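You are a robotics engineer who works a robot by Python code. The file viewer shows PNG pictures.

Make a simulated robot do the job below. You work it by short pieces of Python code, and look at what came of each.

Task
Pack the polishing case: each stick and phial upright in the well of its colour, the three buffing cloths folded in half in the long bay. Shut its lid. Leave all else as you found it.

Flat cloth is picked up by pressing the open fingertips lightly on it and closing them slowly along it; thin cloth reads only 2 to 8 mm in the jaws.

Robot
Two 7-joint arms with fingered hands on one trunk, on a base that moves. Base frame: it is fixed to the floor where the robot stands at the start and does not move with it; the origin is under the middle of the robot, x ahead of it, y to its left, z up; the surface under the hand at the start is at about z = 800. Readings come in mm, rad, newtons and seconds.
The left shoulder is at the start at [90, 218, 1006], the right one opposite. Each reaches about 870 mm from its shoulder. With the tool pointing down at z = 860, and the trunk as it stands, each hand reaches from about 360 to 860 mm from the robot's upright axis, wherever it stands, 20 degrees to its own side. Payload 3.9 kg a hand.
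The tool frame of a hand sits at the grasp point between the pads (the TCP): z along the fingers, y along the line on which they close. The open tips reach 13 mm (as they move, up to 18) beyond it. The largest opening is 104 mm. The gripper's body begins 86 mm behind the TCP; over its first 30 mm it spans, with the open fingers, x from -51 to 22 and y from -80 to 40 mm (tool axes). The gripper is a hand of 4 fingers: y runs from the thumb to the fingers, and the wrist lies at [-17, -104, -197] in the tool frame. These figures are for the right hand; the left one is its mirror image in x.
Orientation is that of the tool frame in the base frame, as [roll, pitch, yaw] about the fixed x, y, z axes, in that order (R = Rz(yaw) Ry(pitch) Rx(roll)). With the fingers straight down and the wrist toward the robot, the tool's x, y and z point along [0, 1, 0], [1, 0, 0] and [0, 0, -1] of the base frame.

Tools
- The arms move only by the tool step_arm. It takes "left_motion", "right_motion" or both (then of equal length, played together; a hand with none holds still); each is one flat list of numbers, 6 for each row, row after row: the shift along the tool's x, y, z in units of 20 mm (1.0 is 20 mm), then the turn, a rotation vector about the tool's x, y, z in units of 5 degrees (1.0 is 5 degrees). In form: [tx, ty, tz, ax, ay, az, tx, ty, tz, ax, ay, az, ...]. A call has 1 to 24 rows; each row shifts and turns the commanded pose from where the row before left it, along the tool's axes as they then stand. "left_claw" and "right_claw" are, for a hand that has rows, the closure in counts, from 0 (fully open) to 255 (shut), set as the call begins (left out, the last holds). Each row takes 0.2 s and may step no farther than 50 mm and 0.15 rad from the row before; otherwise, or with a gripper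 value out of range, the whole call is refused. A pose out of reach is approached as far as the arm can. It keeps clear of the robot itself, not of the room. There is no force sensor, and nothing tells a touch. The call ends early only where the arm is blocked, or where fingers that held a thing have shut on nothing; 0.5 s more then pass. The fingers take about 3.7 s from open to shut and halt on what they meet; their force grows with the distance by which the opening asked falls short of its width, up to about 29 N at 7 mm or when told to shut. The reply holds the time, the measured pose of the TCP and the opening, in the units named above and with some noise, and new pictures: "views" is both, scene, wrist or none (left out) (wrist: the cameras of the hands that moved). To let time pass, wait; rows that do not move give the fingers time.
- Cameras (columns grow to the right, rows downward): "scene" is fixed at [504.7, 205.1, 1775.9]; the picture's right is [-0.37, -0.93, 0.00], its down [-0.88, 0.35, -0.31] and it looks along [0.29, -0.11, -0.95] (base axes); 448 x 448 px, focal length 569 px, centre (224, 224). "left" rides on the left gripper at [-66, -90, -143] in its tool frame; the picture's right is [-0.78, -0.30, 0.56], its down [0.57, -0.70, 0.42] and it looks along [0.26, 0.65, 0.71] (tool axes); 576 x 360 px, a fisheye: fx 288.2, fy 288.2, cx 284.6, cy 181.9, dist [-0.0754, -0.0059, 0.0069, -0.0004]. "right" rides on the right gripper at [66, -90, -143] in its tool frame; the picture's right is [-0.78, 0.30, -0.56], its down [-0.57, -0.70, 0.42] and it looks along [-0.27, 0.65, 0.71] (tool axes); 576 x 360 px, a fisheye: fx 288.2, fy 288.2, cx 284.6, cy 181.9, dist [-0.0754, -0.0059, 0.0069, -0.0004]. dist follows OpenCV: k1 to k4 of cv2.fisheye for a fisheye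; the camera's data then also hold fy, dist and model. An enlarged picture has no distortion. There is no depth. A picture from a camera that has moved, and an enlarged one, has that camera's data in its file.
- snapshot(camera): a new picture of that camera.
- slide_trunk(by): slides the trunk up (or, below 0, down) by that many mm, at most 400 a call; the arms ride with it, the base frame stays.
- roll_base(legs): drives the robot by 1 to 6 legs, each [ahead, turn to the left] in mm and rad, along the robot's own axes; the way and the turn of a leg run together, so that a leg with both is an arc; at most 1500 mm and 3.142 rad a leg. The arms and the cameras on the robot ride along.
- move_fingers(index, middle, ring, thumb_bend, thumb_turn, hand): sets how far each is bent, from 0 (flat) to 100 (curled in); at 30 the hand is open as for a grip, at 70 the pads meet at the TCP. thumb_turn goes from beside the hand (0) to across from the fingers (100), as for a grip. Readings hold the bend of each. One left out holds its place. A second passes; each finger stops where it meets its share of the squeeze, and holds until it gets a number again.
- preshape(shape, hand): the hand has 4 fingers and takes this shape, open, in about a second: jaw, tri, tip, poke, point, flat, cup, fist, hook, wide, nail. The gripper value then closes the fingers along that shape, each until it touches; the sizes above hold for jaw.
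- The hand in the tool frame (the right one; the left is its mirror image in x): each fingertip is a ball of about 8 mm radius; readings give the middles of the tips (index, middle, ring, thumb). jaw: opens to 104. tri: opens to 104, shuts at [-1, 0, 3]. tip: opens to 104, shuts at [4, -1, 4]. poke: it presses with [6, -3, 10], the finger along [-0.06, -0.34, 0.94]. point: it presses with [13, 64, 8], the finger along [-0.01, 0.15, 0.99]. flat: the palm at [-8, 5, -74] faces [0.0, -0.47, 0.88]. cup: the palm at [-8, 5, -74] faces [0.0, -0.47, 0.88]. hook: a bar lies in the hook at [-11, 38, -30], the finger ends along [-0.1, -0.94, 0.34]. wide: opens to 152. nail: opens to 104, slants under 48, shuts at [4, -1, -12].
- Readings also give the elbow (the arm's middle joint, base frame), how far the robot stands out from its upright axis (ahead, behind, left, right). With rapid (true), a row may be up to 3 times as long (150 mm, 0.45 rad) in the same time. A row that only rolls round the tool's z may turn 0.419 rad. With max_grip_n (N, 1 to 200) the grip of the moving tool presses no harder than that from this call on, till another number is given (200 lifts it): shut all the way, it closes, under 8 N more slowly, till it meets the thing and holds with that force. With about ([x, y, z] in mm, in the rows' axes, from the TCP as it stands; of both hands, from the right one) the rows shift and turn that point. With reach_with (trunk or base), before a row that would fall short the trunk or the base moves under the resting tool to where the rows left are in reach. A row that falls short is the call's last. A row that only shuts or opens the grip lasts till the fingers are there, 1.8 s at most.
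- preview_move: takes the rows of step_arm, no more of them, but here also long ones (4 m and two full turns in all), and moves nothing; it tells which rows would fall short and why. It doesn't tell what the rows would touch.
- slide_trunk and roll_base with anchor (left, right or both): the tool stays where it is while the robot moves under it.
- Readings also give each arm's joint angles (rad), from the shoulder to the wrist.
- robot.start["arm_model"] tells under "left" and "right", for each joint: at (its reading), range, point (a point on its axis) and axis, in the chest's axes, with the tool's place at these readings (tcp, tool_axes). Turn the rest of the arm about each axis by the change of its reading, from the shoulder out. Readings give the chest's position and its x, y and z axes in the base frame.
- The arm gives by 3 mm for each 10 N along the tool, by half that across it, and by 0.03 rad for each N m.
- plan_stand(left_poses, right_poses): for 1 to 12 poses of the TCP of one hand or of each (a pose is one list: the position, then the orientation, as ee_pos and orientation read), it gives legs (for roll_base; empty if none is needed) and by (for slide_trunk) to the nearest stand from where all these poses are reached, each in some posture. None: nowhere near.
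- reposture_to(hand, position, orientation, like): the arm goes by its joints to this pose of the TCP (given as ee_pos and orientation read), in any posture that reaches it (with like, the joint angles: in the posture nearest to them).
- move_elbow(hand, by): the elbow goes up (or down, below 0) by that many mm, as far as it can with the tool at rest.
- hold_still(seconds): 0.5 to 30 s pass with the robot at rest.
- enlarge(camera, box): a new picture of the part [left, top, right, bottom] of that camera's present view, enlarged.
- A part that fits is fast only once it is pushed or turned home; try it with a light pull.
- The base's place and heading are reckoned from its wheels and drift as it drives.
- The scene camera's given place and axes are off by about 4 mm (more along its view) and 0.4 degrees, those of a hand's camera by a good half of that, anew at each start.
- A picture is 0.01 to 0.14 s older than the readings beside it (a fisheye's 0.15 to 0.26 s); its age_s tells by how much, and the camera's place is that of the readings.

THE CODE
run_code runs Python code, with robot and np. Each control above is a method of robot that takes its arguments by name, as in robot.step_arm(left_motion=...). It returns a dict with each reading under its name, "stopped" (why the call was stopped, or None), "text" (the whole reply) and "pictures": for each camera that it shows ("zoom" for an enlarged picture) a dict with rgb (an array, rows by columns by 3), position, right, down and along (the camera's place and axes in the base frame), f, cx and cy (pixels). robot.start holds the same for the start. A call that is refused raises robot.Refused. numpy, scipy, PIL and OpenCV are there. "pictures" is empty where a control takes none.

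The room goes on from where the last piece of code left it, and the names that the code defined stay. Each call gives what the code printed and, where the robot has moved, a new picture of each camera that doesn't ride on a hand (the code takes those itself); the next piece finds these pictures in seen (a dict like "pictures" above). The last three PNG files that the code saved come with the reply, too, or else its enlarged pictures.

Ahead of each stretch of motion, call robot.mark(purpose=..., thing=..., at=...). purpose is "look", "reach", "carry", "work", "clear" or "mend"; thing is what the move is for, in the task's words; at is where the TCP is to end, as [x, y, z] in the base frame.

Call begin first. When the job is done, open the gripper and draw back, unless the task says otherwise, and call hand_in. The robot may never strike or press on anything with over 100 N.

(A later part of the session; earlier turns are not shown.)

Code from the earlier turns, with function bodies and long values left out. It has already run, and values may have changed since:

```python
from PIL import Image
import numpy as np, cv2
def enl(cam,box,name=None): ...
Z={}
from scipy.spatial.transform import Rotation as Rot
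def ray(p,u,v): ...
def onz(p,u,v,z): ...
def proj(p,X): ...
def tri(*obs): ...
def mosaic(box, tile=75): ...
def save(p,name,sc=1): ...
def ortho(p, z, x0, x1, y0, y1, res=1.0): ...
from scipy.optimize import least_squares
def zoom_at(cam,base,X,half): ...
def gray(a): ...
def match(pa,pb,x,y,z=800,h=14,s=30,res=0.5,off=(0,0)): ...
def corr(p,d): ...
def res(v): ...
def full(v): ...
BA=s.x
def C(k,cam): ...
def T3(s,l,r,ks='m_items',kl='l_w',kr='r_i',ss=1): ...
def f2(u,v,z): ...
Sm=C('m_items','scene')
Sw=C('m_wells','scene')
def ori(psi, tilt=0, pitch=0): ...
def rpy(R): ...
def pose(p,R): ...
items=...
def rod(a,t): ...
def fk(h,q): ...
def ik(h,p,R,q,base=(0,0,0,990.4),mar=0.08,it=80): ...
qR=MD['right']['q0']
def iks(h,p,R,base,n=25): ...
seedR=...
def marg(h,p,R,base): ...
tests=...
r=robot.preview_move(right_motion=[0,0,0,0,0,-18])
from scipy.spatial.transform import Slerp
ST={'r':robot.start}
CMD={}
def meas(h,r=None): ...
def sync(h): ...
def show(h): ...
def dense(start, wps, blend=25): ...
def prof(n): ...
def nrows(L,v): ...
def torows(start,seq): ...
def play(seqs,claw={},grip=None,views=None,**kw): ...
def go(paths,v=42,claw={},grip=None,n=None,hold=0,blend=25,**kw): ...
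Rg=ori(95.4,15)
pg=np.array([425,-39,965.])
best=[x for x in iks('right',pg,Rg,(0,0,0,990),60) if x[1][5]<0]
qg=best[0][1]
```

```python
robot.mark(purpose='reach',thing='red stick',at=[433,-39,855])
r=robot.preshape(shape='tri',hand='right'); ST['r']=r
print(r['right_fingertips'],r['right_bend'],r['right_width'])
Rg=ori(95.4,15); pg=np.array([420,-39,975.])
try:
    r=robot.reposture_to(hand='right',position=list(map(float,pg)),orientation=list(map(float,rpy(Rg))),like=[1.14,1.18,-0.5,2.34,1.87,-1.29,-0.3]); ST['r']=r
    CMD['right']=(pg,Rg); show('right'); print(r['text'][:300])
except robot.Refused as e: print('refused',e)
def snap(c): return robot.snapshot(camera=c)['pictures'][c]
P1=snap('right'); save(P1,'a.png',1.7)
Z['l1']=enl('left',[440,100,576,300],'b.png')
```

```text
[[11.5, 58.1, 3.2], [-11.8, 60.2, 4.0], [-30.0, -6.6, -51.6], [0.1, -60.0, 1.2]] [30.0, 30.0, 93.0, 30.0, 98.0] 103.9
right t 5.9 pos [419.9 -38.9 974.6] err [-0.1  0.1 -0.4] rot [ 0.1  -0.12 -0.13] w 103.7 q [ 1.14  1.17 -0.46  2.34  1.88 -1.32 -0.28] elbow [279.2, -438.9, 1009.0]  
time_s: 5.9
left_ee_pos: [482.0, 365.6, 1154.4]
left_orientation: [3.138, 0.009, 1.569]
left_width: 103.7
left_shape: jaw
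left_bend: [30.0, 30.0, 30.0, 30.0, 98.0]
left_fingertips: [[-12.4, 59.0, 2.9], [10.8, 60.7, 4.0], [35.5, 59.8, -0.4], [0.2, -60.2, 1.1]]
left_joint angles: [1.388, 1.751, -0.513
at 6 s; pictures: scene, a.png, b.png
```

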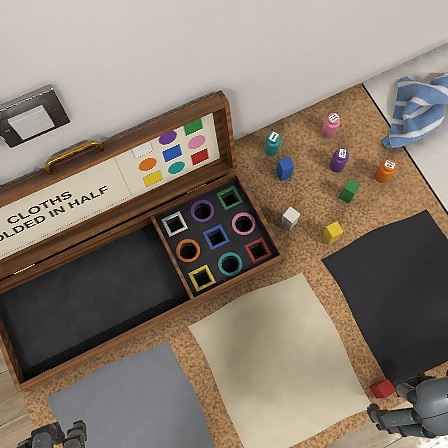

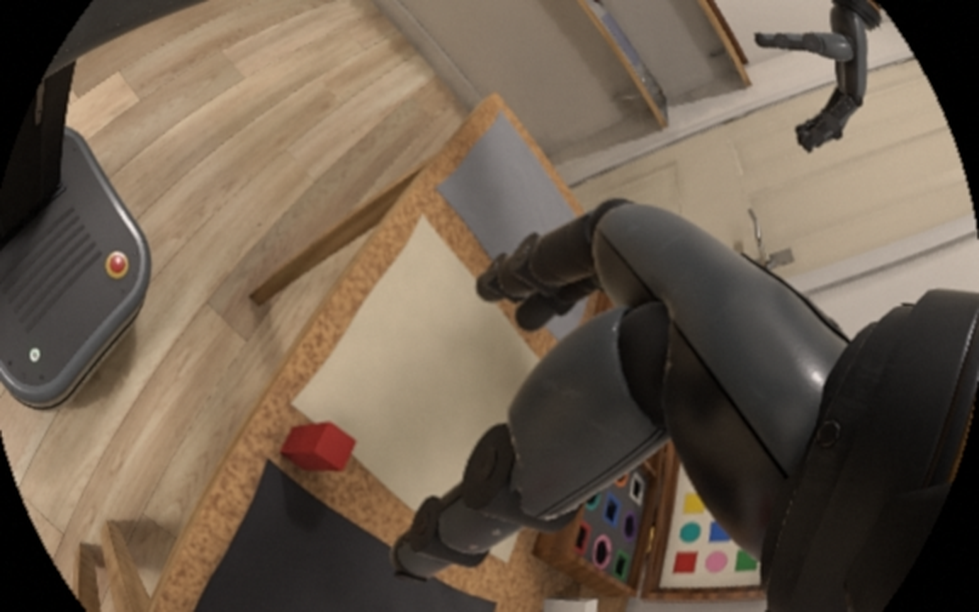

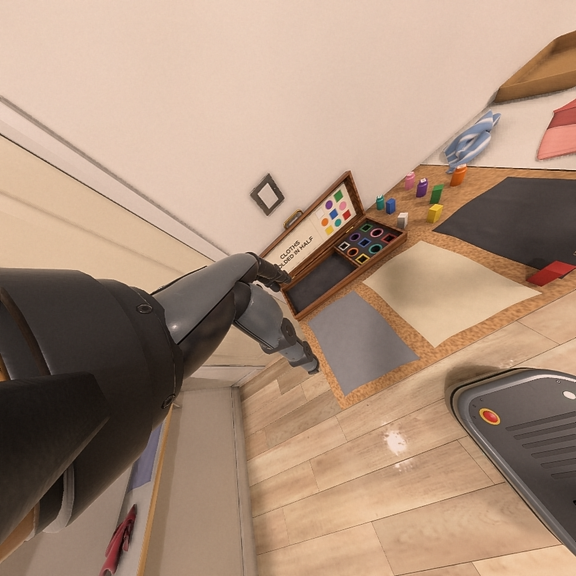

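```python
from scipy.ndimage import map_coordinates
def Rz(a): return Rot.from_euler('z',a,degrees=True).as_matrix()
def seg(a,b,n=8,m=0.15):
    a=np.array(a,float);b=np.array(b,float);t=np.linspace(m,1-m,n)[:,None]
    return a+t*(b-a),np.tile((b-a)/np.linalg.norm(b-a),(n,1))
def circ(c,r,n=32,a0=0,a1=360):
    a=np.radians(np.linspace(a0,a1,n,endpoint=False));return np.array(c)+r*np.c_[np.cos(a),np.sin(a),0*a],np.c_[-np.sin(a),np.cos(a),0*a]
def cat(L): return np.concatenate([l[0] for l in L]),np.concatenate([l[1] for l in L])
DIM=dict(sw=21.0,sh=50.0,pr=14.0,ph=43.0,cr=10.0,ch=54.0)
def m_stick(cam,sil=True):
    # origin at the middle of the bottom face; cam in object frame
    w=DIM['sw']/2;h=DIM['sh'];L=[]
    cs=[(w,w),(-w,w),(-w,-w),(w,-w)];ns=[(0,1),(-1,0),(0,-1),(1,0)]
    vis=[np.dot(n,cam[:2])>w for n in ns]
    for i in range(4):
        a=cs[i];b=cs[(i+1)%4]
        if not vis[i] or not sil: L.append(seg((*a,h),(*b,h)))
        if vis[i]: L.append(seg((*a,0),(*b,0)))
        if vis[i]!=vis[i-1] or (vis[i] and not sil): L.append(seg((*a,0),(*a,h),14,0.06))
    return cat(L)
def m_phial(cam):
    r=DIM['pr'];a=np.degrees(np.arctan2(cam[1],cam[0]));d=np.hypot(*cam[:2]);b=np.degrees(np.arccos(min(r/d,1)))
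    L=[circ((0,0,0),r,20,a-b+8,a+b)]
    for s_ in (1,-1):
        x,y=r*np.cos(np.radians(a+s_*b)),r*np.sin(np.radians(a+s_*b)); L.append(seg((x,y,0),(x,y,DIM['ph']),14,0.08))
    L.append(circ((0,0,DIM['ch']),DIM['cr'],14,a+115,a+255))
    return cat(L)
WP=53.5
WIJ={'white':(1,1),'purple':(1,0),'green':(1,-1),'orange':(0,1),'blue':(0,0),'pink':(0,-1),'yellow':(-1,1),'teal':(-1,0),'red':(-1,-1)}
ROUND=['purple','orange','pink','teal']
def m_wells(names):
    L=[]
    for k in names:
        c=np.array([WIJ[k][0]*WP,WIJ[k][1]*WP,0])
        if k in ROUND: L.append(circ(c,DIM.get('wr',20.25),28))
        else:
            w=DIM.get('ww',17.15);cs=[(w,w,0),(-w,w,0),(-w,-w,0),(w,-w,0)]
            for i in range(4): L.append(seg(c+cs[i],c+cs[(i+1)%4],7,0.12))
    M_=cat(L); return lambda cam:M_
def lab(p):
    if 'lab' not in p:
        L=cv2.cvtColor(p['rgb'],cv2.COLOR_RGB2LAB).astype(np.float32); L[...,0]*=0.45
        p['lab']=cv2.GaussianBlur(L,(0,0),1.0)
    return p['lab']
def samp(p,uv):
    L=lab(p); return np.stack([map_coordinates(L[...,c],[uv[...,1]-.5,uv[...,0]-.5],order=1,mode='nearest') for c in range(3)],-1)
def edges2d(p,model,t,R):
    Pm,Tm=model(R.T@(p['position']-t)); W=t+Pm@R.T; uv=proj(p,W); d=proj(p,W+0.1*Tm@R.T)-uv
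    d/=np.linalg.norm(d,axis=1,keepdims=True)+1e-9
    return Pm,uv,np.c_[-d[:,1],d[:,0]]
def inside(p,uv,m=4): H,W=p['rgb'].shape[:2]; return (uv[:,0]>m)&(uv[:,0]<W-m)&(uv[:,1]>m)&(uv[:,1]<H-m)
def coarse(p,model,t,R,rng_=8,st=0.5,w=3):
    Pm,uv,n=edges2d(p,model,t,R); W=t+Pm@R.T
    g=np.arange(-rng_,rng_+.01,st); D=np.array([a*p['right']+b*p['down'] for a in g for b in g])
    U=proj(p,W[None]+D[:,None]); sc=np.minimum(np.linalg.norm(samp(p,U+w*n)-samp(p,U-w*n),axis=-1),25).mean(1)
    d=D[sc.argmax()]; v=t-p['position']; return t+d-v*d[2]/v[2]
def fit(ps,model,t,R,sig=(50,50,50,1e-3,1e-3,20),rs=(10,6,4,3),t0=None,R0_=None,thr=3.0):
    if isinstance(ps,dict): ps=[ps]
    t=np.array(t,float); t0=t.copy() if t0 is None else t0; R0_=R.copy() if R0_ is None else R0_; sig=np.array(sig,float)
    x=np.r_[t-t0,np.degrees(Rot.from_matrix(R@R0_.T).as_rotvec())]
    def tr(x): return t0+x[:3],Rot.from_rotvec(np.radians(x[3:])).as_matrix()@R0_
    for r_ in rs:
        data=[]
        for p in ps:
            Pm,uv,n=edges2d(p,model,*tr(x)); s_=np.arange(-r_-2,r_+2.01,0.25)
            pr_=samp(p,uv[:,None]+s_[None,:,None]*n[:,None]); g=np.linalg.norm(pr_[:,8:]-pr_[:,:-8],axis=-1); sm=s_[4:-4]
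            i=g.argmax(1); ok=(g.max(1)>thr)&(i>0)&(i<len(sm)-1)&inside(p,uv)
            data.append((p,Pm[ok],(uv+sm[i][:,None]*n)[ok],n[ok]))
        def rf(x):
            tt,RR=tr(x); return np.concatenate([((proj(p,tt+Pm@RR.T)-e)*n).sum(1) for p,Pm,e,n in data])
        def ff(x):
            r=rf(x)/1.0; c=max(r_/4,0.8); r=np.sign(r)*c*np.sqrt(np.log1p((r/c)**2)); return np.r_[r*0.5,x/sig]
        x=least_squares(ff,x,x_scale=np.minimum(sig,1)).x
    r=rf(x); t,R=tr(x); fit.info=(int((abs(r)<1.5).sum()),len(r),round(float(np.median(abs(r))),2))
    return t,R
def draw(p,things,name=None,sc=1.5):
    im=cv2.resize(p['rgb'],None,fx=sc,fy=sc,interpolation=cv2.INTER_CUBIC)
    for model,t,R in things:
        for u in edges2d(p,model,t,R)[1]: cv2.circle(im,(int(u[0]*sc*16-8),int(u[1]*sc*16-8)),22,(0,255,0),-1,cv2.LINE_AA,4)
    if name: Image.fromarray(im).save(name)
    return im
def zoomX(cam,X,mm,base=None):
    base=base or snap(cam); d=np.linalg.norm(np.array(X)-base['position'])
    return zoom_at(cam,base,X,int(max(mm/d*base['f'],37 if cam=='scene' else 45)))
def yaw(R): return float(np.degrees(np.arctan2(R[1,0],R[0,0])))
t=np.array([432.6,-39.3,808.]);R=Rz(5.4)
pz=zoomX('right',t+[0,0,25],45,P1)
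t1=coarse(pz,m_stick,t,R); print(t1)
t2,R2=fit(pz,m_stick,t1,R,sig=(50,50,50,1,1,20)); print(t2,np.degrees(Rot.from_matrix(R2).as_rotvec()),fit.info)
draw(pz,[(m_stick,t2,R2)],'a.png'); V1=pz
ps=corr(zoomX('scene',t,40),BA[:6]); t3,R3=fit(ps,m_stick,t,R,sig=(50,50,.01,.5,.5,20)); print(t3,np.degrees(Rot.from_matrix(R3).as_rotvec()),fit.info); draw(ps,[(m_stick,t3,R3)],'b.png')
Wm=m_wells(list(WIJ)); tw,Rw=fit(Sw,Wm,[764.1,112.3,838.2],Rz(4.95),sig=(50,50,.01,.001,.001,20)); print(tw,yaw(Rw),fit.info); draw(Sw,[(Wm,tw,Rw)],'c.png',1)
```

```text
[432.6  -41.66 808.  ]
[432.61 -41.9  807.59] [-0.23  0.39  6.84] (59, 59, 0.21)
[432.52 -39.78 808.  ] [ 0.39 -0.44  7.91] (59, 60, 0.43)
[763.98 112.5  838.2 ] 4.910334038505981 (252, 252, 0.49)
at 6 s; pictures: a.png, b.png, c.png
```

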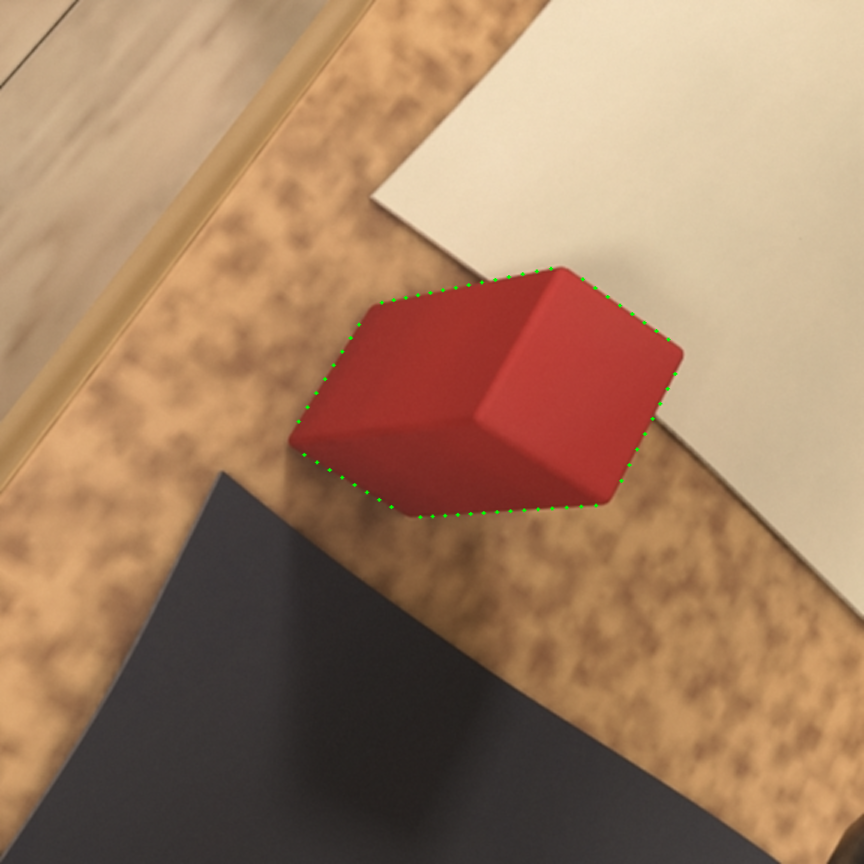

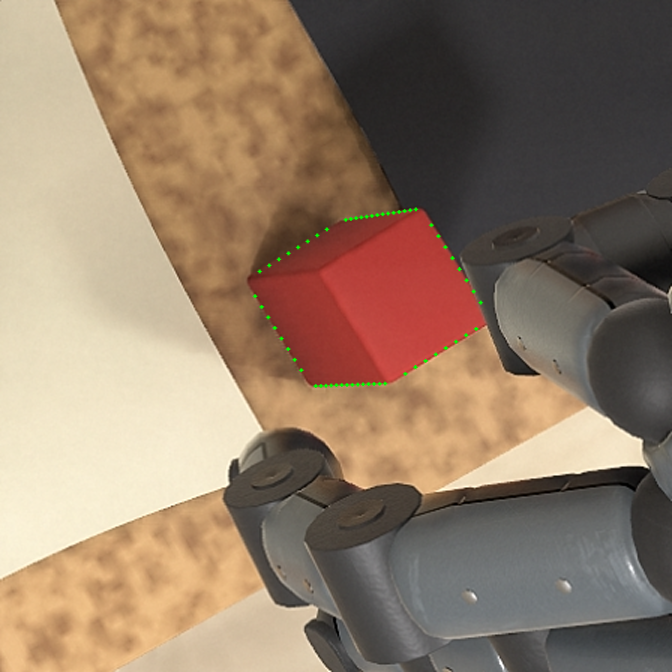

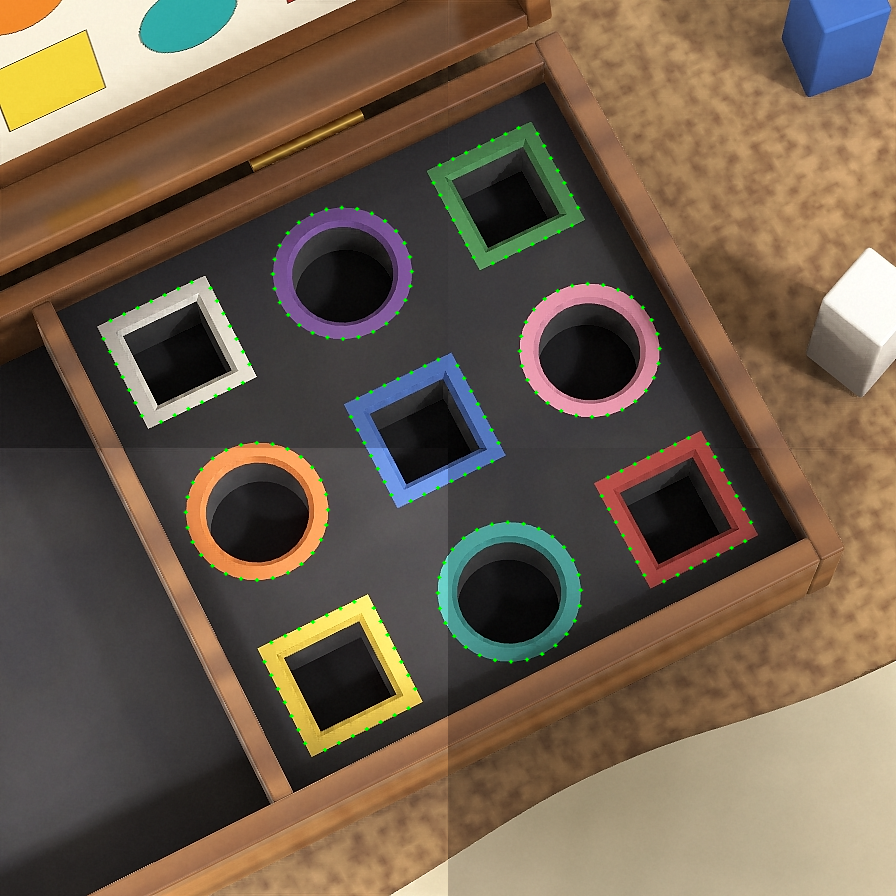

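```python
red_t,red_R=t2,R2
def tcp_for(pt,R,loc): return np.array(pt,float)-R@np.array(loc,float)
Rg=ori(96.8,15); G=tcp_for(red_t+[0,0,39],Rg,[-1.3,0,7])
r=go({'right':[(G+[0,0,36],Rg)]},n=9,claw={'right':135})
print(r['right_fingertips'],r['right_bend'])
robot.hold_still(seconds=0.5) if False else None
P2=snap('right'); pz=zoomX('right',red_t+[0,0,45],55,P2); V2=pz
t1=coarse(pz,m_stick,red_t,red_R,4)
t2,R2=fit(pz,m_stick,t1,red_R,sig=(50,50,50,1,1,20)); print(t2,np.degrees(Rot.from_matrix(R2).as_rotvec()),fit.info)
im=draw(pz,[(m_stick,t2,R2)])
def drawtips(im,p,h,sc=1.5):
    pp,RR=meas(h)
    for f_ in ST['r'][h+'_fingertips']:
        X=pp+RR@np.array(f_); u=proj(p,X); 
        d=X-p['position']; e1=np.cross(d,[0,0,1.]);e1/=np.linalg.norm(e1);e2=np.cross(d,e1);e2/=np.linalg.norm(e2)
        for a in np.linspace(0,6.28,30):
            w=proj(p,X+8*(np.cos(a)*e1+np.sin(a)*e2)); cv2.circle(im,(int(w[0]*sc),int(w[1]*sc)),1,(255,255,0),-1)
    return im
save(drawtips(im,pz,'right'),'a.png')
ps=corr(zoomX('scene',red_t+[0,0,80],60),BA[:6]); save(drawtips(draw(ps,[]),ps,'right'),'b.png')
```

```text
right t 8.0 pos [429.9 -42.1 888.7] err [ 0.34  0.16 -0.32] rot [0.2  0.01 0.11] w 48.4 q [ 0.95  1.18 -0.56  2.41  1.71 -1.2  -0.39] elbow [261.0, -451.0, 971.0]  
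[[10.2, 31.9, 4.8], [-11.0, 31.9, 4.1], [-30.1, -7.0, -54.1], [-0.1, -32.3, 3.5]] [51.0, 51.0, 95.0, 51.0, 100.0]
[435.36 -41.52 802.15] [-0.49  0.37  6.77] (60, 60, 0.22)
at 8 s; pictures: scene, a.png, b.png
```

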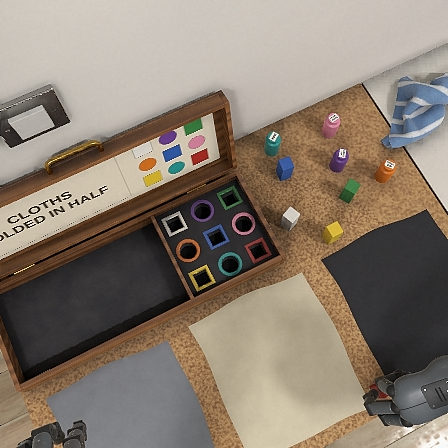

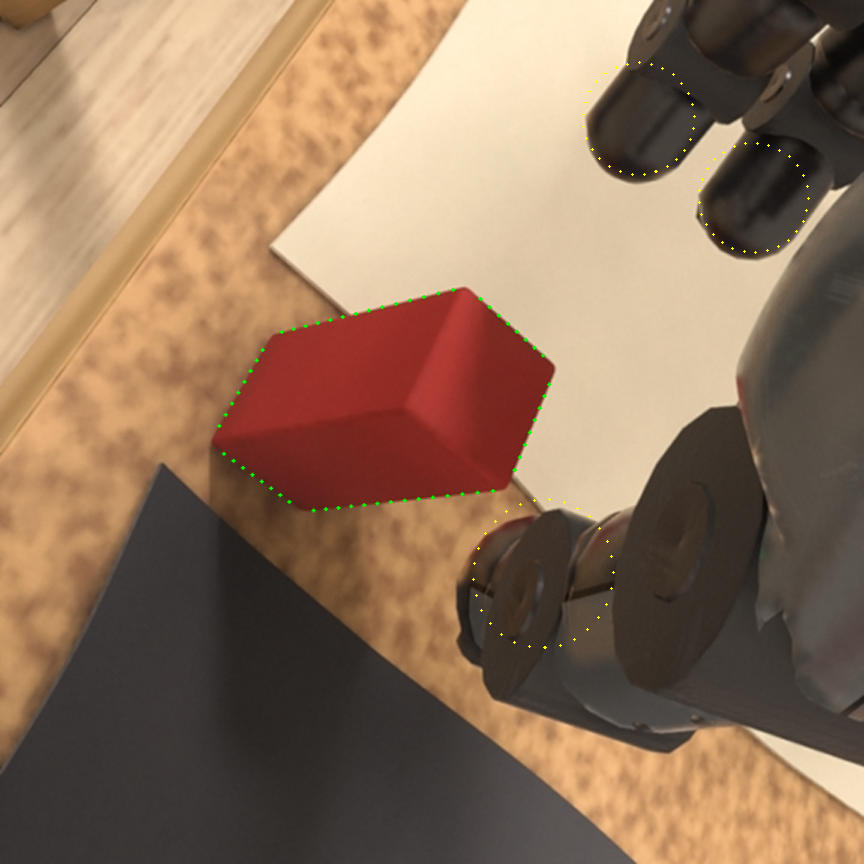

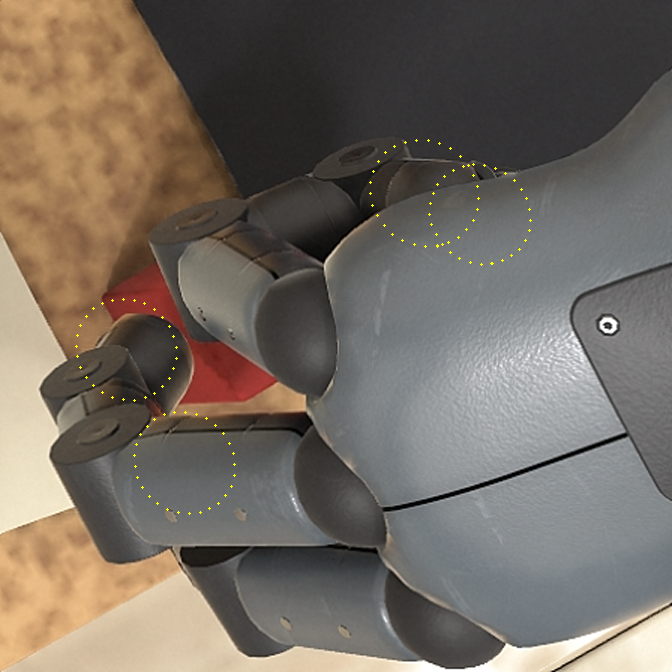

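```python
r=robot.snapshot(camera='right'); P2=r['pictures']['right']; print(r['time_s'],r['right_ee_pos'],P2['age_s'],P2['position'],V2['position']); ST['r']=r
pz=zoomX('right',red_t+[0,0,45],55,P2); V2b=pz
t2b,R2b=fit(pz,m_stick,coarse(pz,m_stick,t2,R2,4),R2,sig=(50,50,50,1,1,20)); print(t2b,np.degrees(Rot.from_matrix(R2b).as_rotvec()),fit.info)
print(abs(pz['rgb'].astype(int)-V2['rgb']).mean())
for sw,sh in [(21,50),(20.6,49),(20.6,50),(21,49),(20,48)]:
    DIM['sw'],DIM['sh']=sw,sh
    a=fit(V1,m_stick,red_t,red_R,sig=(50,50,50,1,1,20))[0];i1=fit.info;b=fit(pz,m_stick,t2b,R2b,sig=(50,50,50,1,1,20))[0];print(sw,sh,a,b,i1,fit.info)
DIM['sw'],DIM['sh']=21,50
```

```text
Traceback (most recent call last):
  File "code21", line 2, in <module>
    r=robot.snapshot(camera='right'); P2=r['pictures']['right']; print(r['time_s'],r['right_ee_pos'],P2['age_s'],P2['position'],V2['position']); ST['r']=r
                                                                       ~^^^^^^^^^^
KeyError: 'time_s'
at 8 s; pictures: none, as the robot has not moved
```

```python
print(r.keys(),P2['age_s'],P2['position'],V2['position'])
pz=zoomX('right',red_t+[0,0,45],55,P2); V2b=pz
t2b,R2b=fit(pz,m_stick,coarse(pz,m_stick,t2,R2,4),R2,sig=(50,50,50,1,1,20)); print(t2b,np.degrees(Rot.from_matrix(R2b).as_rotvec()),fit.info)
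print(abs(pz['rgb'].astype(int)-V2['rgb']).mean())
for sw,sh in [(21,50),(20.6,49),(20.6,50),(21,49),(20,48)]:
    DIM['sw'],DIM['sh']=sw,sh
    a=fit(V1,m_stick,red_t,red_R,sig=(50,50,50,1,1,20))[0];i1=fit.info;b=fit(pz,m_stick,t2b,R2b,sig=(50,50,50,1,1,20))[0];print(sw,sh,a,b,i1,fit.info)
DIM['sw'],DIM['sh']=21,50
```

```text
dict_keys(['stopped', 'text', 'taken', 'pictures']) 0.238 [ 340.6 -144.6 1009.7] [ 340.6 -144.6 1009.7]
[435.38 -41.51 802.12] [-0.52  0.37  6.77] (60, 60, 0.17)
19.605015633037553
21 50 [432.67 -41.83 807.32] [435.4  -41.49 802.08] (59, 59, 0.24) (60, 60, 0.18)
20.6 49 [430.64 -43.7  812.92] [433.59 -43.46 806.06] (59, 59, 0.23) (60, 60, 0.2)
20.6 50 [431.04 -43.35 811.72] [434.06 -42.94 804.9 ] (59, 59, 0.2) (60, 60, 0.21)
21 49 [432.31 -42.17 808.41] [434.86 -42.09 803.42] (59, 59, 0.25) (60, 60, 0.24)
20 48 [427.82 -46.32 820.62] [431.1  -46.19 811.48] (59, 59, 0.23) (60, 60, 0.04)
at 8 s; pictures: 126_zoom.png
```

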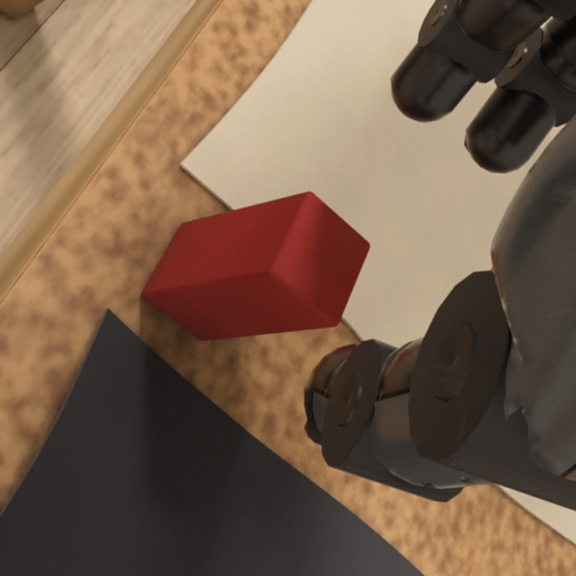

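```python
ST['r']=robot.hold_still(seconds=0.5); show('right')
pz=zoomX('right',red_t+[0,0,45],55); V2b=pz
t2b,R2b=fit(pz,m_stick,coarse(pz,m_stick,t2,R2,4),R2,sig=(50,50,50,1,1,20)); print(t2b,np.degrees(Rot.from_matrix(R2b).as_rotvec()),fit.info)
save(drawtips(draw(pz,[(m_stick,t2b,R2b)]),pz,'right'),'a.png')
```

```text
right t 8.5 pos [429.8 -42.1 889. ] err [ 0.24  0.16 -0.02] rot [0.2  0.01 0.11] w 48.4 q [ 0.95  1.18 -0.56  2.41  1.71 -1.2  -0.39] elbow [261.0, -451.0, 971.0]  
[434.69 -41.56 805.63] [-0.5   0.32  6.76] (60, 60, 0.21)
at 9 s; pictures: scene, a.png
```

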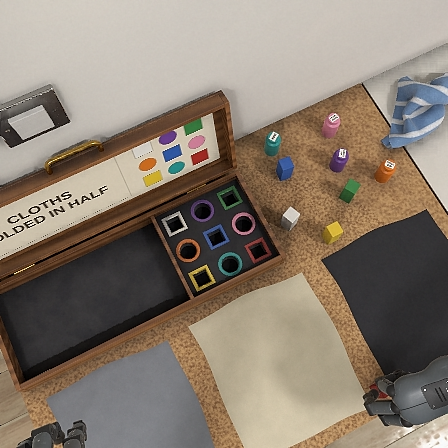

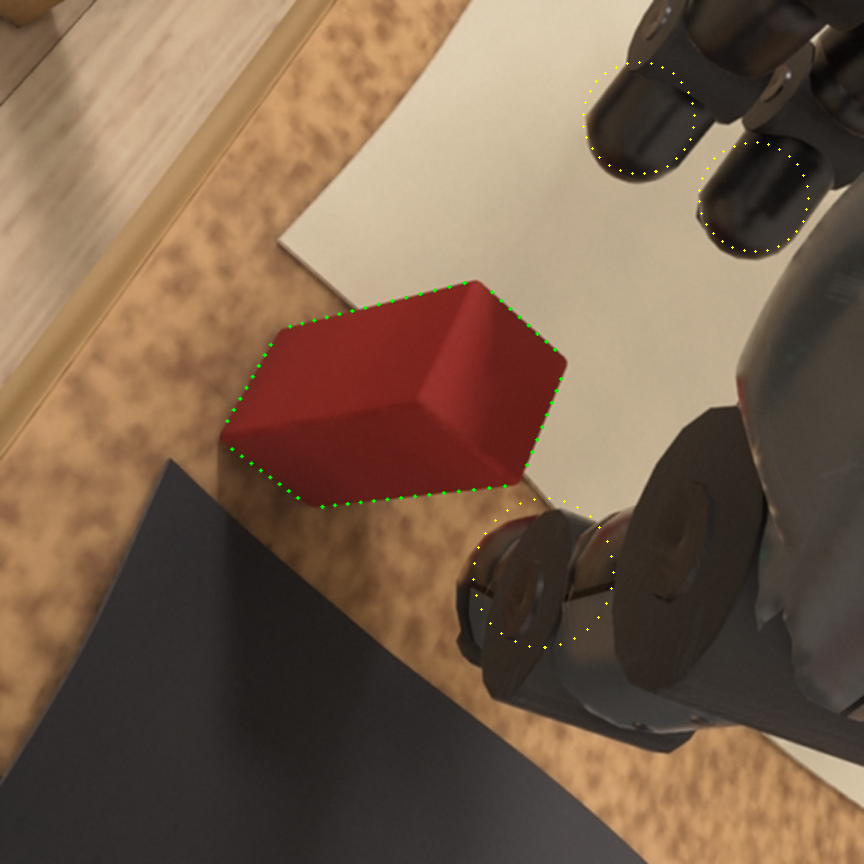

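```python
red_t,red_R=t2b,R2b
G=tcp_for(red_t+[0,0,39],Rg,[-1.2,-0.6,4.5])
go({'right':[(G,Rg)]},n=4)
r=play({'right':[CMD['right']]*3},claw={'right':255},grip=10); print(r['right_fingertips'],r['right_bend'])
pz=zoomX('right',red_t+[0,0,30],50)
t3,R3=fit(pz,m_stick,coarse(pz,m_stick,red_t,red_R,4),red_R,sig=(3,3,3,5,5,20)); print(t3,np.degrees(Rot.from_matrix(R3).as_rotvec()),fit.info)
save(drawtips(draw(pz,[(m_stick,t3,R3)]),pz,'right'),'a.png')
```

```text
right t 9.7 pos [432.5 -41.  848.6] err [ 0.19  0.24 -0.07] rot [0.2  0.01 0.11] w 48.5 q [ 0.87  1.17 -0.64  2.42  1.6  -1.14 -0.41] elbow [255.2, -452.9, 953.9]  
right t 12.1 pos [432.5 -41.  848.9] err [0.19 0.24 0.23] rot [0.2  0.01 0.11] w 16.2 q [ 0.87  1.17 -0.64  2.42  1.6  -1.14 -0.41] elbow [255.2, -452.9, 953.9]  
[[7.9, 14.0, 4.9], [-10.6, 14.4, 3.7], [-30.0, -6.3, -61.2], [0.1, -18.0, 3.4]] [65.0, 65.0, 100.0, 62.0, 100.0]
[435.8  -46.25 805.99] [-0.19 -0.65  6.29] (42, 48, 0.2)
at 12 s; pictures: scene, a.png
```

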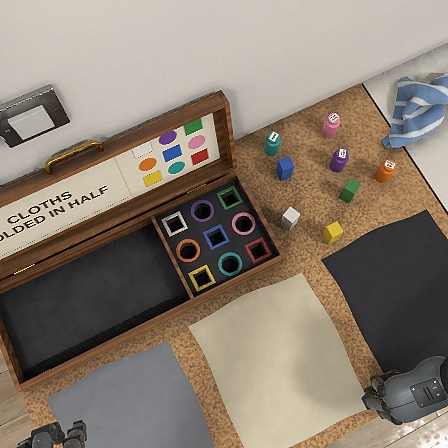

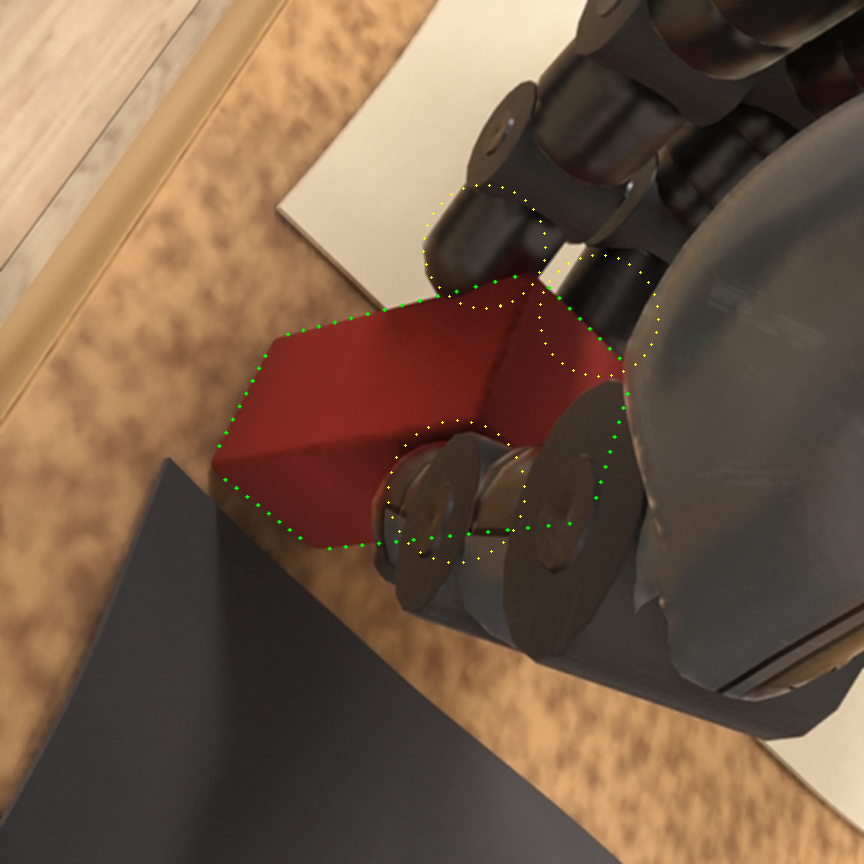

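```python
def inhand(t,R,h='right'):
    p,Rh=meas(h); return Rh.T@(t-p),Rh.T@R
def held(h='right'):
    p,Rh=meas(h); return p+Rh@IH[0],Rh@IH[1]
def tool_for(t,R): Rh=R@IH[1].T; return t-Rh@IH[0],Rh
IH=inhand(t3,R3); print(IH[0])
WT,WR=np.array([764.0,111.0,836.5]),Rz(4.9)
def wellpos(k): return WT+WR@np.array([WIJ[k][0]*WP,WIJ[k][1]*WP,0])
w=wellpos('red'); pH,RH=tool_for(w+[0,0,18],WR)
robot.mark(purpose='carry',thing='red stick',at=list(map(float,pH-[0,0,35])))
p0,Rc=CMD['right']
r=go({'right':[(p0+[5,0,70],Rc),(pH+[-15,-5,35],RH),(pH,RH)]},hold=2,blend=35)
base=snap('right'); pz=zoomX('right',w+[0,0,25],55,base); pw=zoomX('right',w+[25,45,0],100,base)
ti,Ri=fit(pz,m_stick,*held(),sig=(2,2,2,5,5,5)); print('item',ti,np.degrees(Rot.from_matrix(Ri).as_rotvec()),fit.info,inhand(ti,Ri)[0])
t1=coarse(pw,Wm,WT,WR,8); print(t1)
tw,Rw=fit([pw,pz],Wm,t1,WR,sig=(20,20,20,1,1,5)); print('wells',tw,np.degrees(Rot.from_matrix(Rw).as_rotvec()),fit.info)
draw(pz,[(m_stick,ti,Ri),(Wm,tw,Rw)],'a.png');draw(pw,[(m_stick,ti,Ri),(Wm,tw,Rw)],'b.png')
```

```text
[ 8.55 -5.76 42.11]
right t 15.2 pos [712.9  58.5 897. ] err [ 0.31  0.17 -0.46] rot [ 0.01 -0.24  0.07] w 16.1 q [ 1.54  0.34 -0.81  0.81  1.63 -1.32 -1.03] elbow [381.1, -203.0, 1018.0]  
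item [715.52  53.46 854.29] [ 0.08 -0.42  5.02] (40, 47, 0.27) [ 8.72 -5.59 41.82]
[768.81 113.11 836.5 ]
wells [769.18 112.99 836.09] [ 0.39 -0.44  4.61] (210, 251, 0.42)
at 15 s; pictures: scene, a.png, b.png
```

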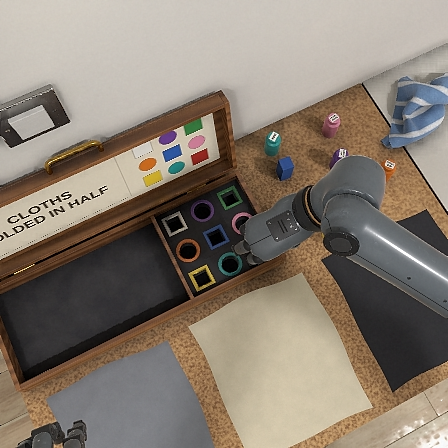

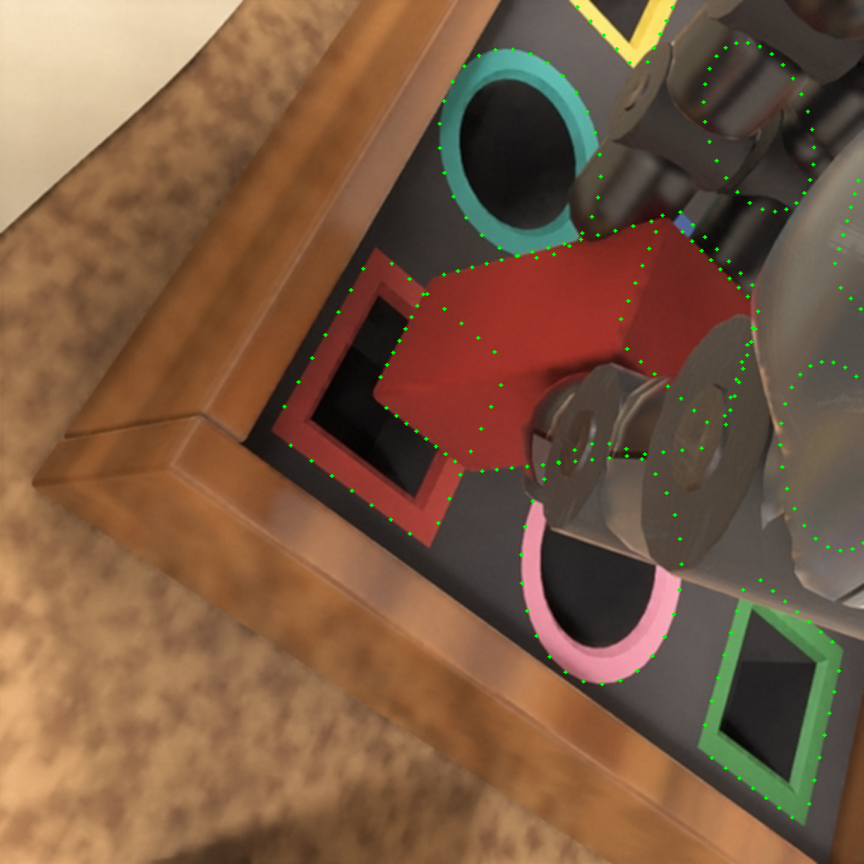

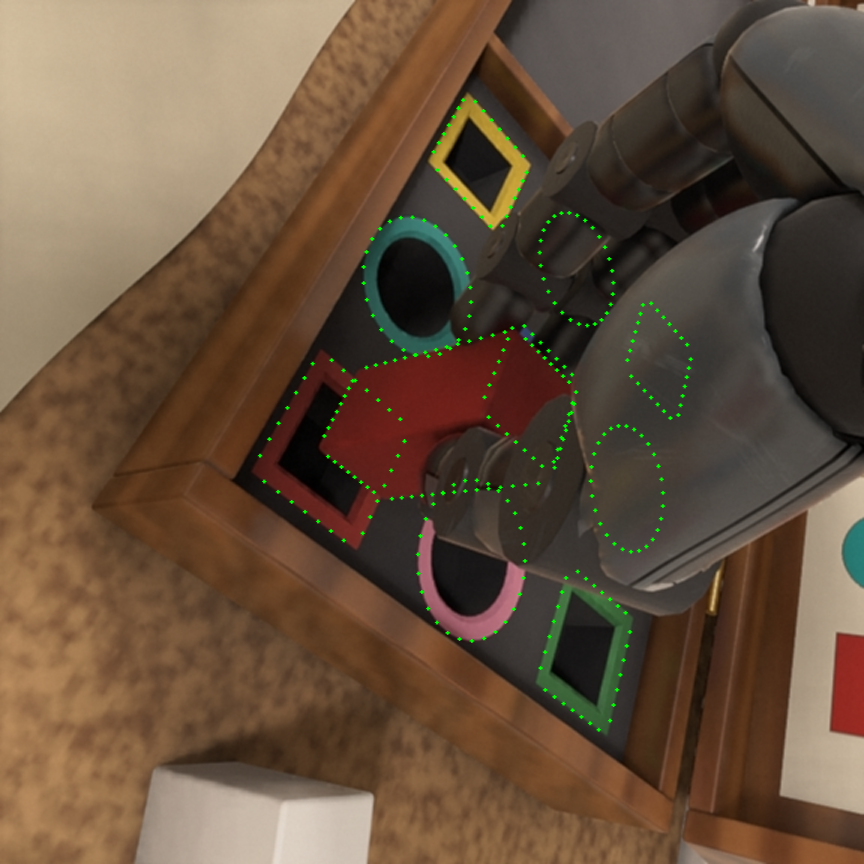

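```python
IH=inhand(ti,Ri); WT,WR=tw,Rw
def target(k,dz):
    # tool pose as commanded that puts the held thing's foot dz over the well's mouth
    w=wellpos(k)+WR[:,2]*dz
    Rt=WR
    if k in ROUND:
        Ri_=held()[1]; ax=np.cross(Ri_[:,2],WR[:,2]); Rt=Rot.from_rotvec(ax).as_matrix()@Ri_
    else:
        Ri_=held()[1]; Rt=min([WR@Rz(a) for a in (0,90,180,270)],key=lambda Q:Rot.from_matrix(Q@Ri_.T).magnitude())
    p,Rh=tool_for(w,Rt); pm,Rm=meas('right'); pc,Rc=CMD['right']
    return p+(pc-pm),Rh@Rm.T@Rc
a=target('red',6);b=target('red',-15)
r=go({'right':[a,b]},v=8,blend=4,hold=1)
pz=zoomX('right',wellpos('red')+[0,0,15],55)
ti,Ri=held(); tw2,Rw2=fit(pz,Wm,WT,WR,sig=(5,5,5,.5,.5,1)); print(tw2,fit.info)
draw(pz,[(m_stick,ti,Ri),(Wm,tw2,Rw2)],'a.png'); print(r['right_fingertips'])
```

```text
right t 17.1 pos [717.4  60.4 862.4] err [ 0.04  0.27 -1.11] rot [-0.18  0.29  0.01] w 16.1 q [ 1.5   0.31 -0.81  0.78  1.61 -1.28 -1.06] elbow [380.9, -199.1, 1002.9]  
[769.59 113.68 834.6 ] (68, 94, 0.49)
[[7.9, 14.0, 4.9], [-10.6, 14.4, 3.7], [-30.4, -5.0, -63.4], [0.1, -18.0, 3.4]]
at 17 s; pictures: scene, a.png
```

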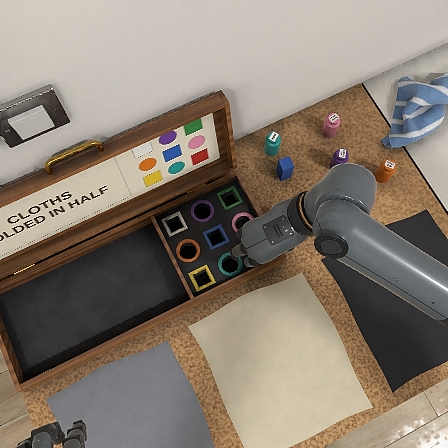

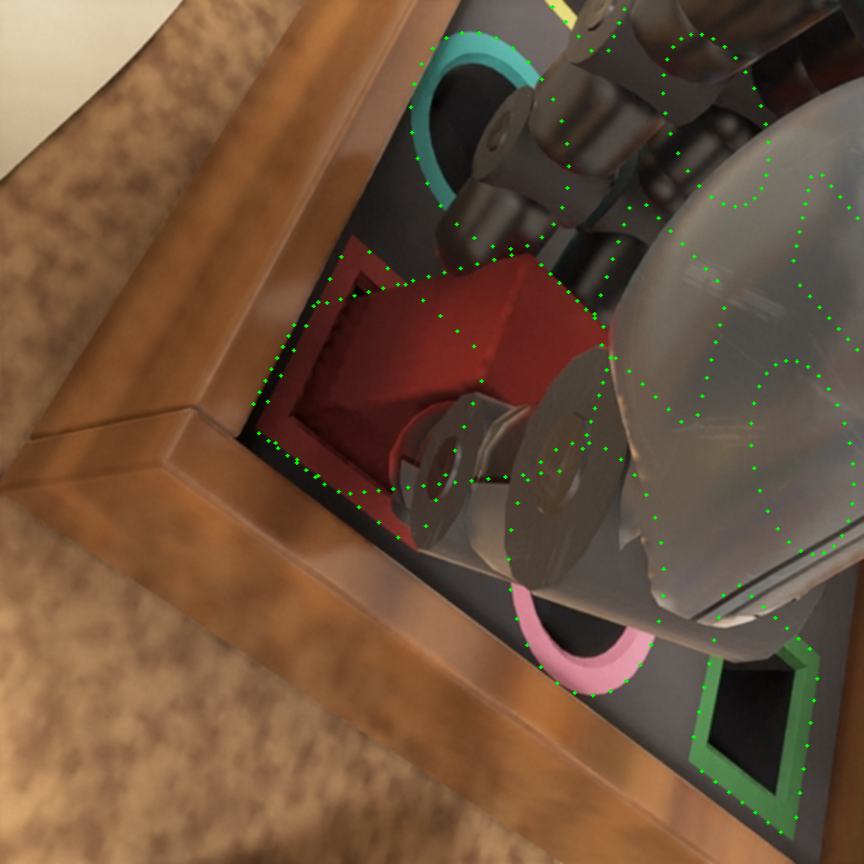

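```python
robot.mark(purpose='clear',thing='red stick',at=list(map(float,CMD['right'][0]+[0,0,40])))
r=play({'right':[CMD['right']]*2},claw={'right':176}); print(r['right_fingertips'])
pz=zoomX('right',wellpos('red')+[0,0,15],55); save(pz,'a.png')
robot.mark(purpose='reach',thing='yellow stick',at=[696,-77,850])
p0,Rc=CMD['right']; Ry=ori(94,15); GL=np.array([-1.2,-4.5,4.3])
Gy=tcp_for([698,-77,806+39],Ry,GL)
go({'right':[(p0+[0,0,60],Rc),(Gy+[0,0,75],Ry)]},blend=30)
r=robot.roll_base(legs=[[150,0]],anchor='right'); ST['r']=r; show('right'); print(r['robot x, y, heading'],r['chest position'],r['left_ee_pos'])
ps=corr(zoomX('scene',wellpos('red'),60),BA[:6]); save(ps,'b.png',1.5)
t,R=fit(ps,m_stick,coarse(ps,m_stick,[715.2,54.7,813],Rz(4.9),3),Rz(4.9),sig=(.5,.5,20,1,1,3)); print(t,fit.info)
```

```text
right t 18.4 pos [717.4  60.4 863.1] err [ 0.04  0.27 -0.41] rot [-0.17  0.24  0.01] w 30.8 q [ 1.5   0.31 -0.81  0.78  1.61 -1.28 -1.06] elbow [380.9, -199.1, 1002.9]  
[[9.2, 23.9, 3.7], [-10.3, 24.3, 4.2], [-30.0, -7.3, -55.1], [-0.1, -24.9, 3.2]]
right t 20.2 pos [695.8 -72.7 923. ] err [ 0.38 -0.03 -0.84] rot [-0.08 -0.07  0.14] w 30.9 q [ 1.39  0.71 -0.75  1.19  1.73 -1.41 -0.99] elbow [362.9, -317.9, 1007.0]  
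right t 23.9 pos [695.9 -70.8 923.7] err [ 0.48  1.87 -0.14] rot [-0.19 -0.08  0.28] w 30.9 q [ 1.12  1.06 -0.63  1.98  1.77 -1.31 -0.61] elbow [449.9, -419.2, 985.1]  
[149.1, 0.2, 0.004] [150.2, 0.4, 990.8] [631.3, 367.3, 1154.2]
[717.34  52.98 810.67] (32, 50, 0.5)
at 24 s; pictures: scene, a.png, b.png
```

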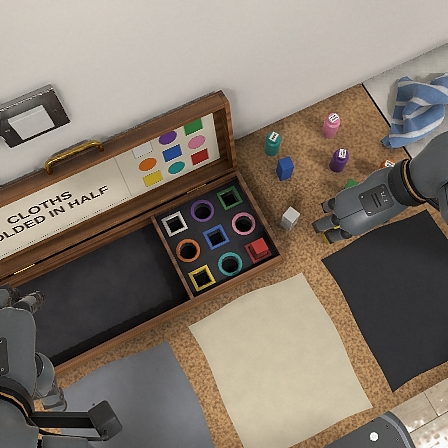

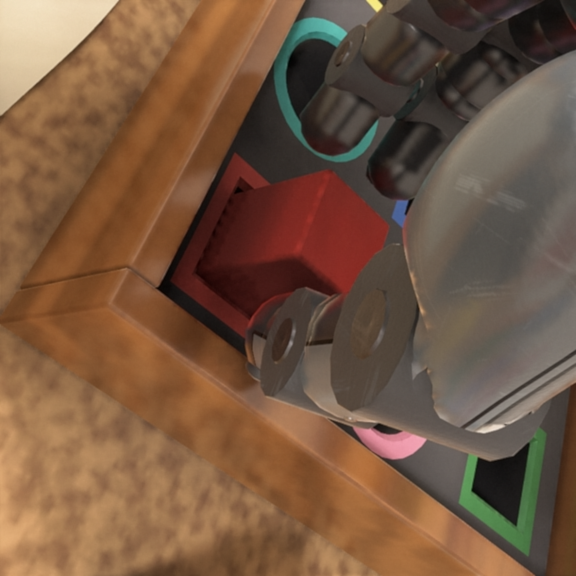

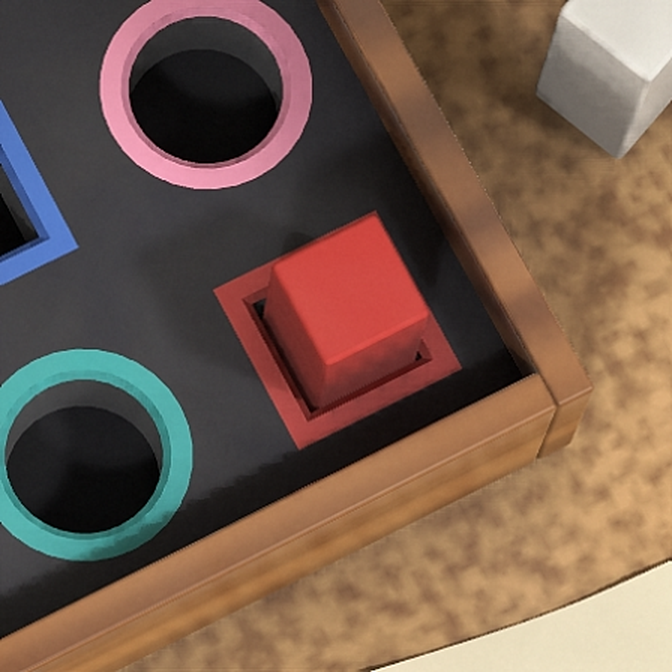

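```python
sync('right');sync('left')
def look_item(k,t,R,name='a.png',rng_=7):
    m=m_phial if k in ROUND else m_stick
    pz=zoomX('right',t+[0,0,30],55)
    t1=coarse(pz,m,t,R,rng_)
    t2,R2=fit(pz,m,t1,R,sig=(50,50,3,.5,.5,.001 if k in ROUND else 20),t0=np.array([t1[0],t1[1],t[2]]))
    print(k,'seen',t2,'yaw %.1f'%yaw(R2),fit.info,'shift',t2-t)
    if name: draw(pz,[(m,t2,R2)],name,1)
    return t2,R2
ty,Ry_=look_item('yellow',np.array([698,-77,806.]),Rz(4))
# phial dimensions from the start views
views=[Sm,C('l_w','left'),C('r_i','right')]
for ph in [42]:
  for pr,cr,ch in [(14,10,54),(13.75,10,54),(13.5,10,54),(14,10,53),(13.75,9.8,53),(13.75,10,52)]:
    DIM.update(pr=pr,cr=cr,ch=ch,ph=ph)
    o=[]
    for k in ['teal','purple']:
        t,R=fit(views,m_phial,[*items[k],808.5],np.eye(3),sig=(50,50,50,.001,.001,.001)); o.append((t,fit.info))
    print(pr,cr,ch,o)
for k,a in [('blue',-2.3),('yellow',4)]:
    t,R=fit(views if k=='blue' else views[::2],m_stick,[*items[k],808.5],Rz(a),sig=(50,50,50,.001,.001,10)); print(k,t,yaw(R),fit.info)
```

```text
yellow seen [701.82 -76.15 807.91] yaw 5.4 (60, 60, 0.24) shift [3.82 0.85 1.91]
14 10 54 [(array([891.68, -48.87, 808.31]), (157, 169, 0.49)), (array([ 816.62, -147.76,  808.83]), (151, 162, 0.72))]
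13.75 10 54 [(array([891.32, -48.65, 808.54]), (157, 169, 0.26)), (array([ 816.38, -147.54,  808.83]), (156, 166, 0.27))]
13.5 10 54 [(array([891.05, -48.59, 808.62]), (147, 169, 0.35)), (array([ 816.15, -147.39,  808.85]), (152, 164, 0.26))]
14 10 53 [(array([891.51, -48.75, 808.89]), (159, 170, 0.52)), (array([ 816.59, -147.75,  809.02]), (155, 164, 0.52))]
13.75 9.8 53 [(array([891.22, -48.57, 809.01]), (153, 168, 0.27)), (array([ 816.36, -147.51,  809.1 ]), (154, 164, 0.25))]
13.75 10 52 [(array([891.3 , -48.62, 808.75]), (141, 168, 0.26)), (array([ 816.34, -147.5 ,  809.13]), (149, 170, 0.25))]
blue [837.11 -49.24 809.34] -0.06699148550256907 (176, 180, 0.27)
yellow [696.17 -76.34 809.81] 5.35728358949308 (120, 120, 0.25)
at 24 s; pictures: a.png
```

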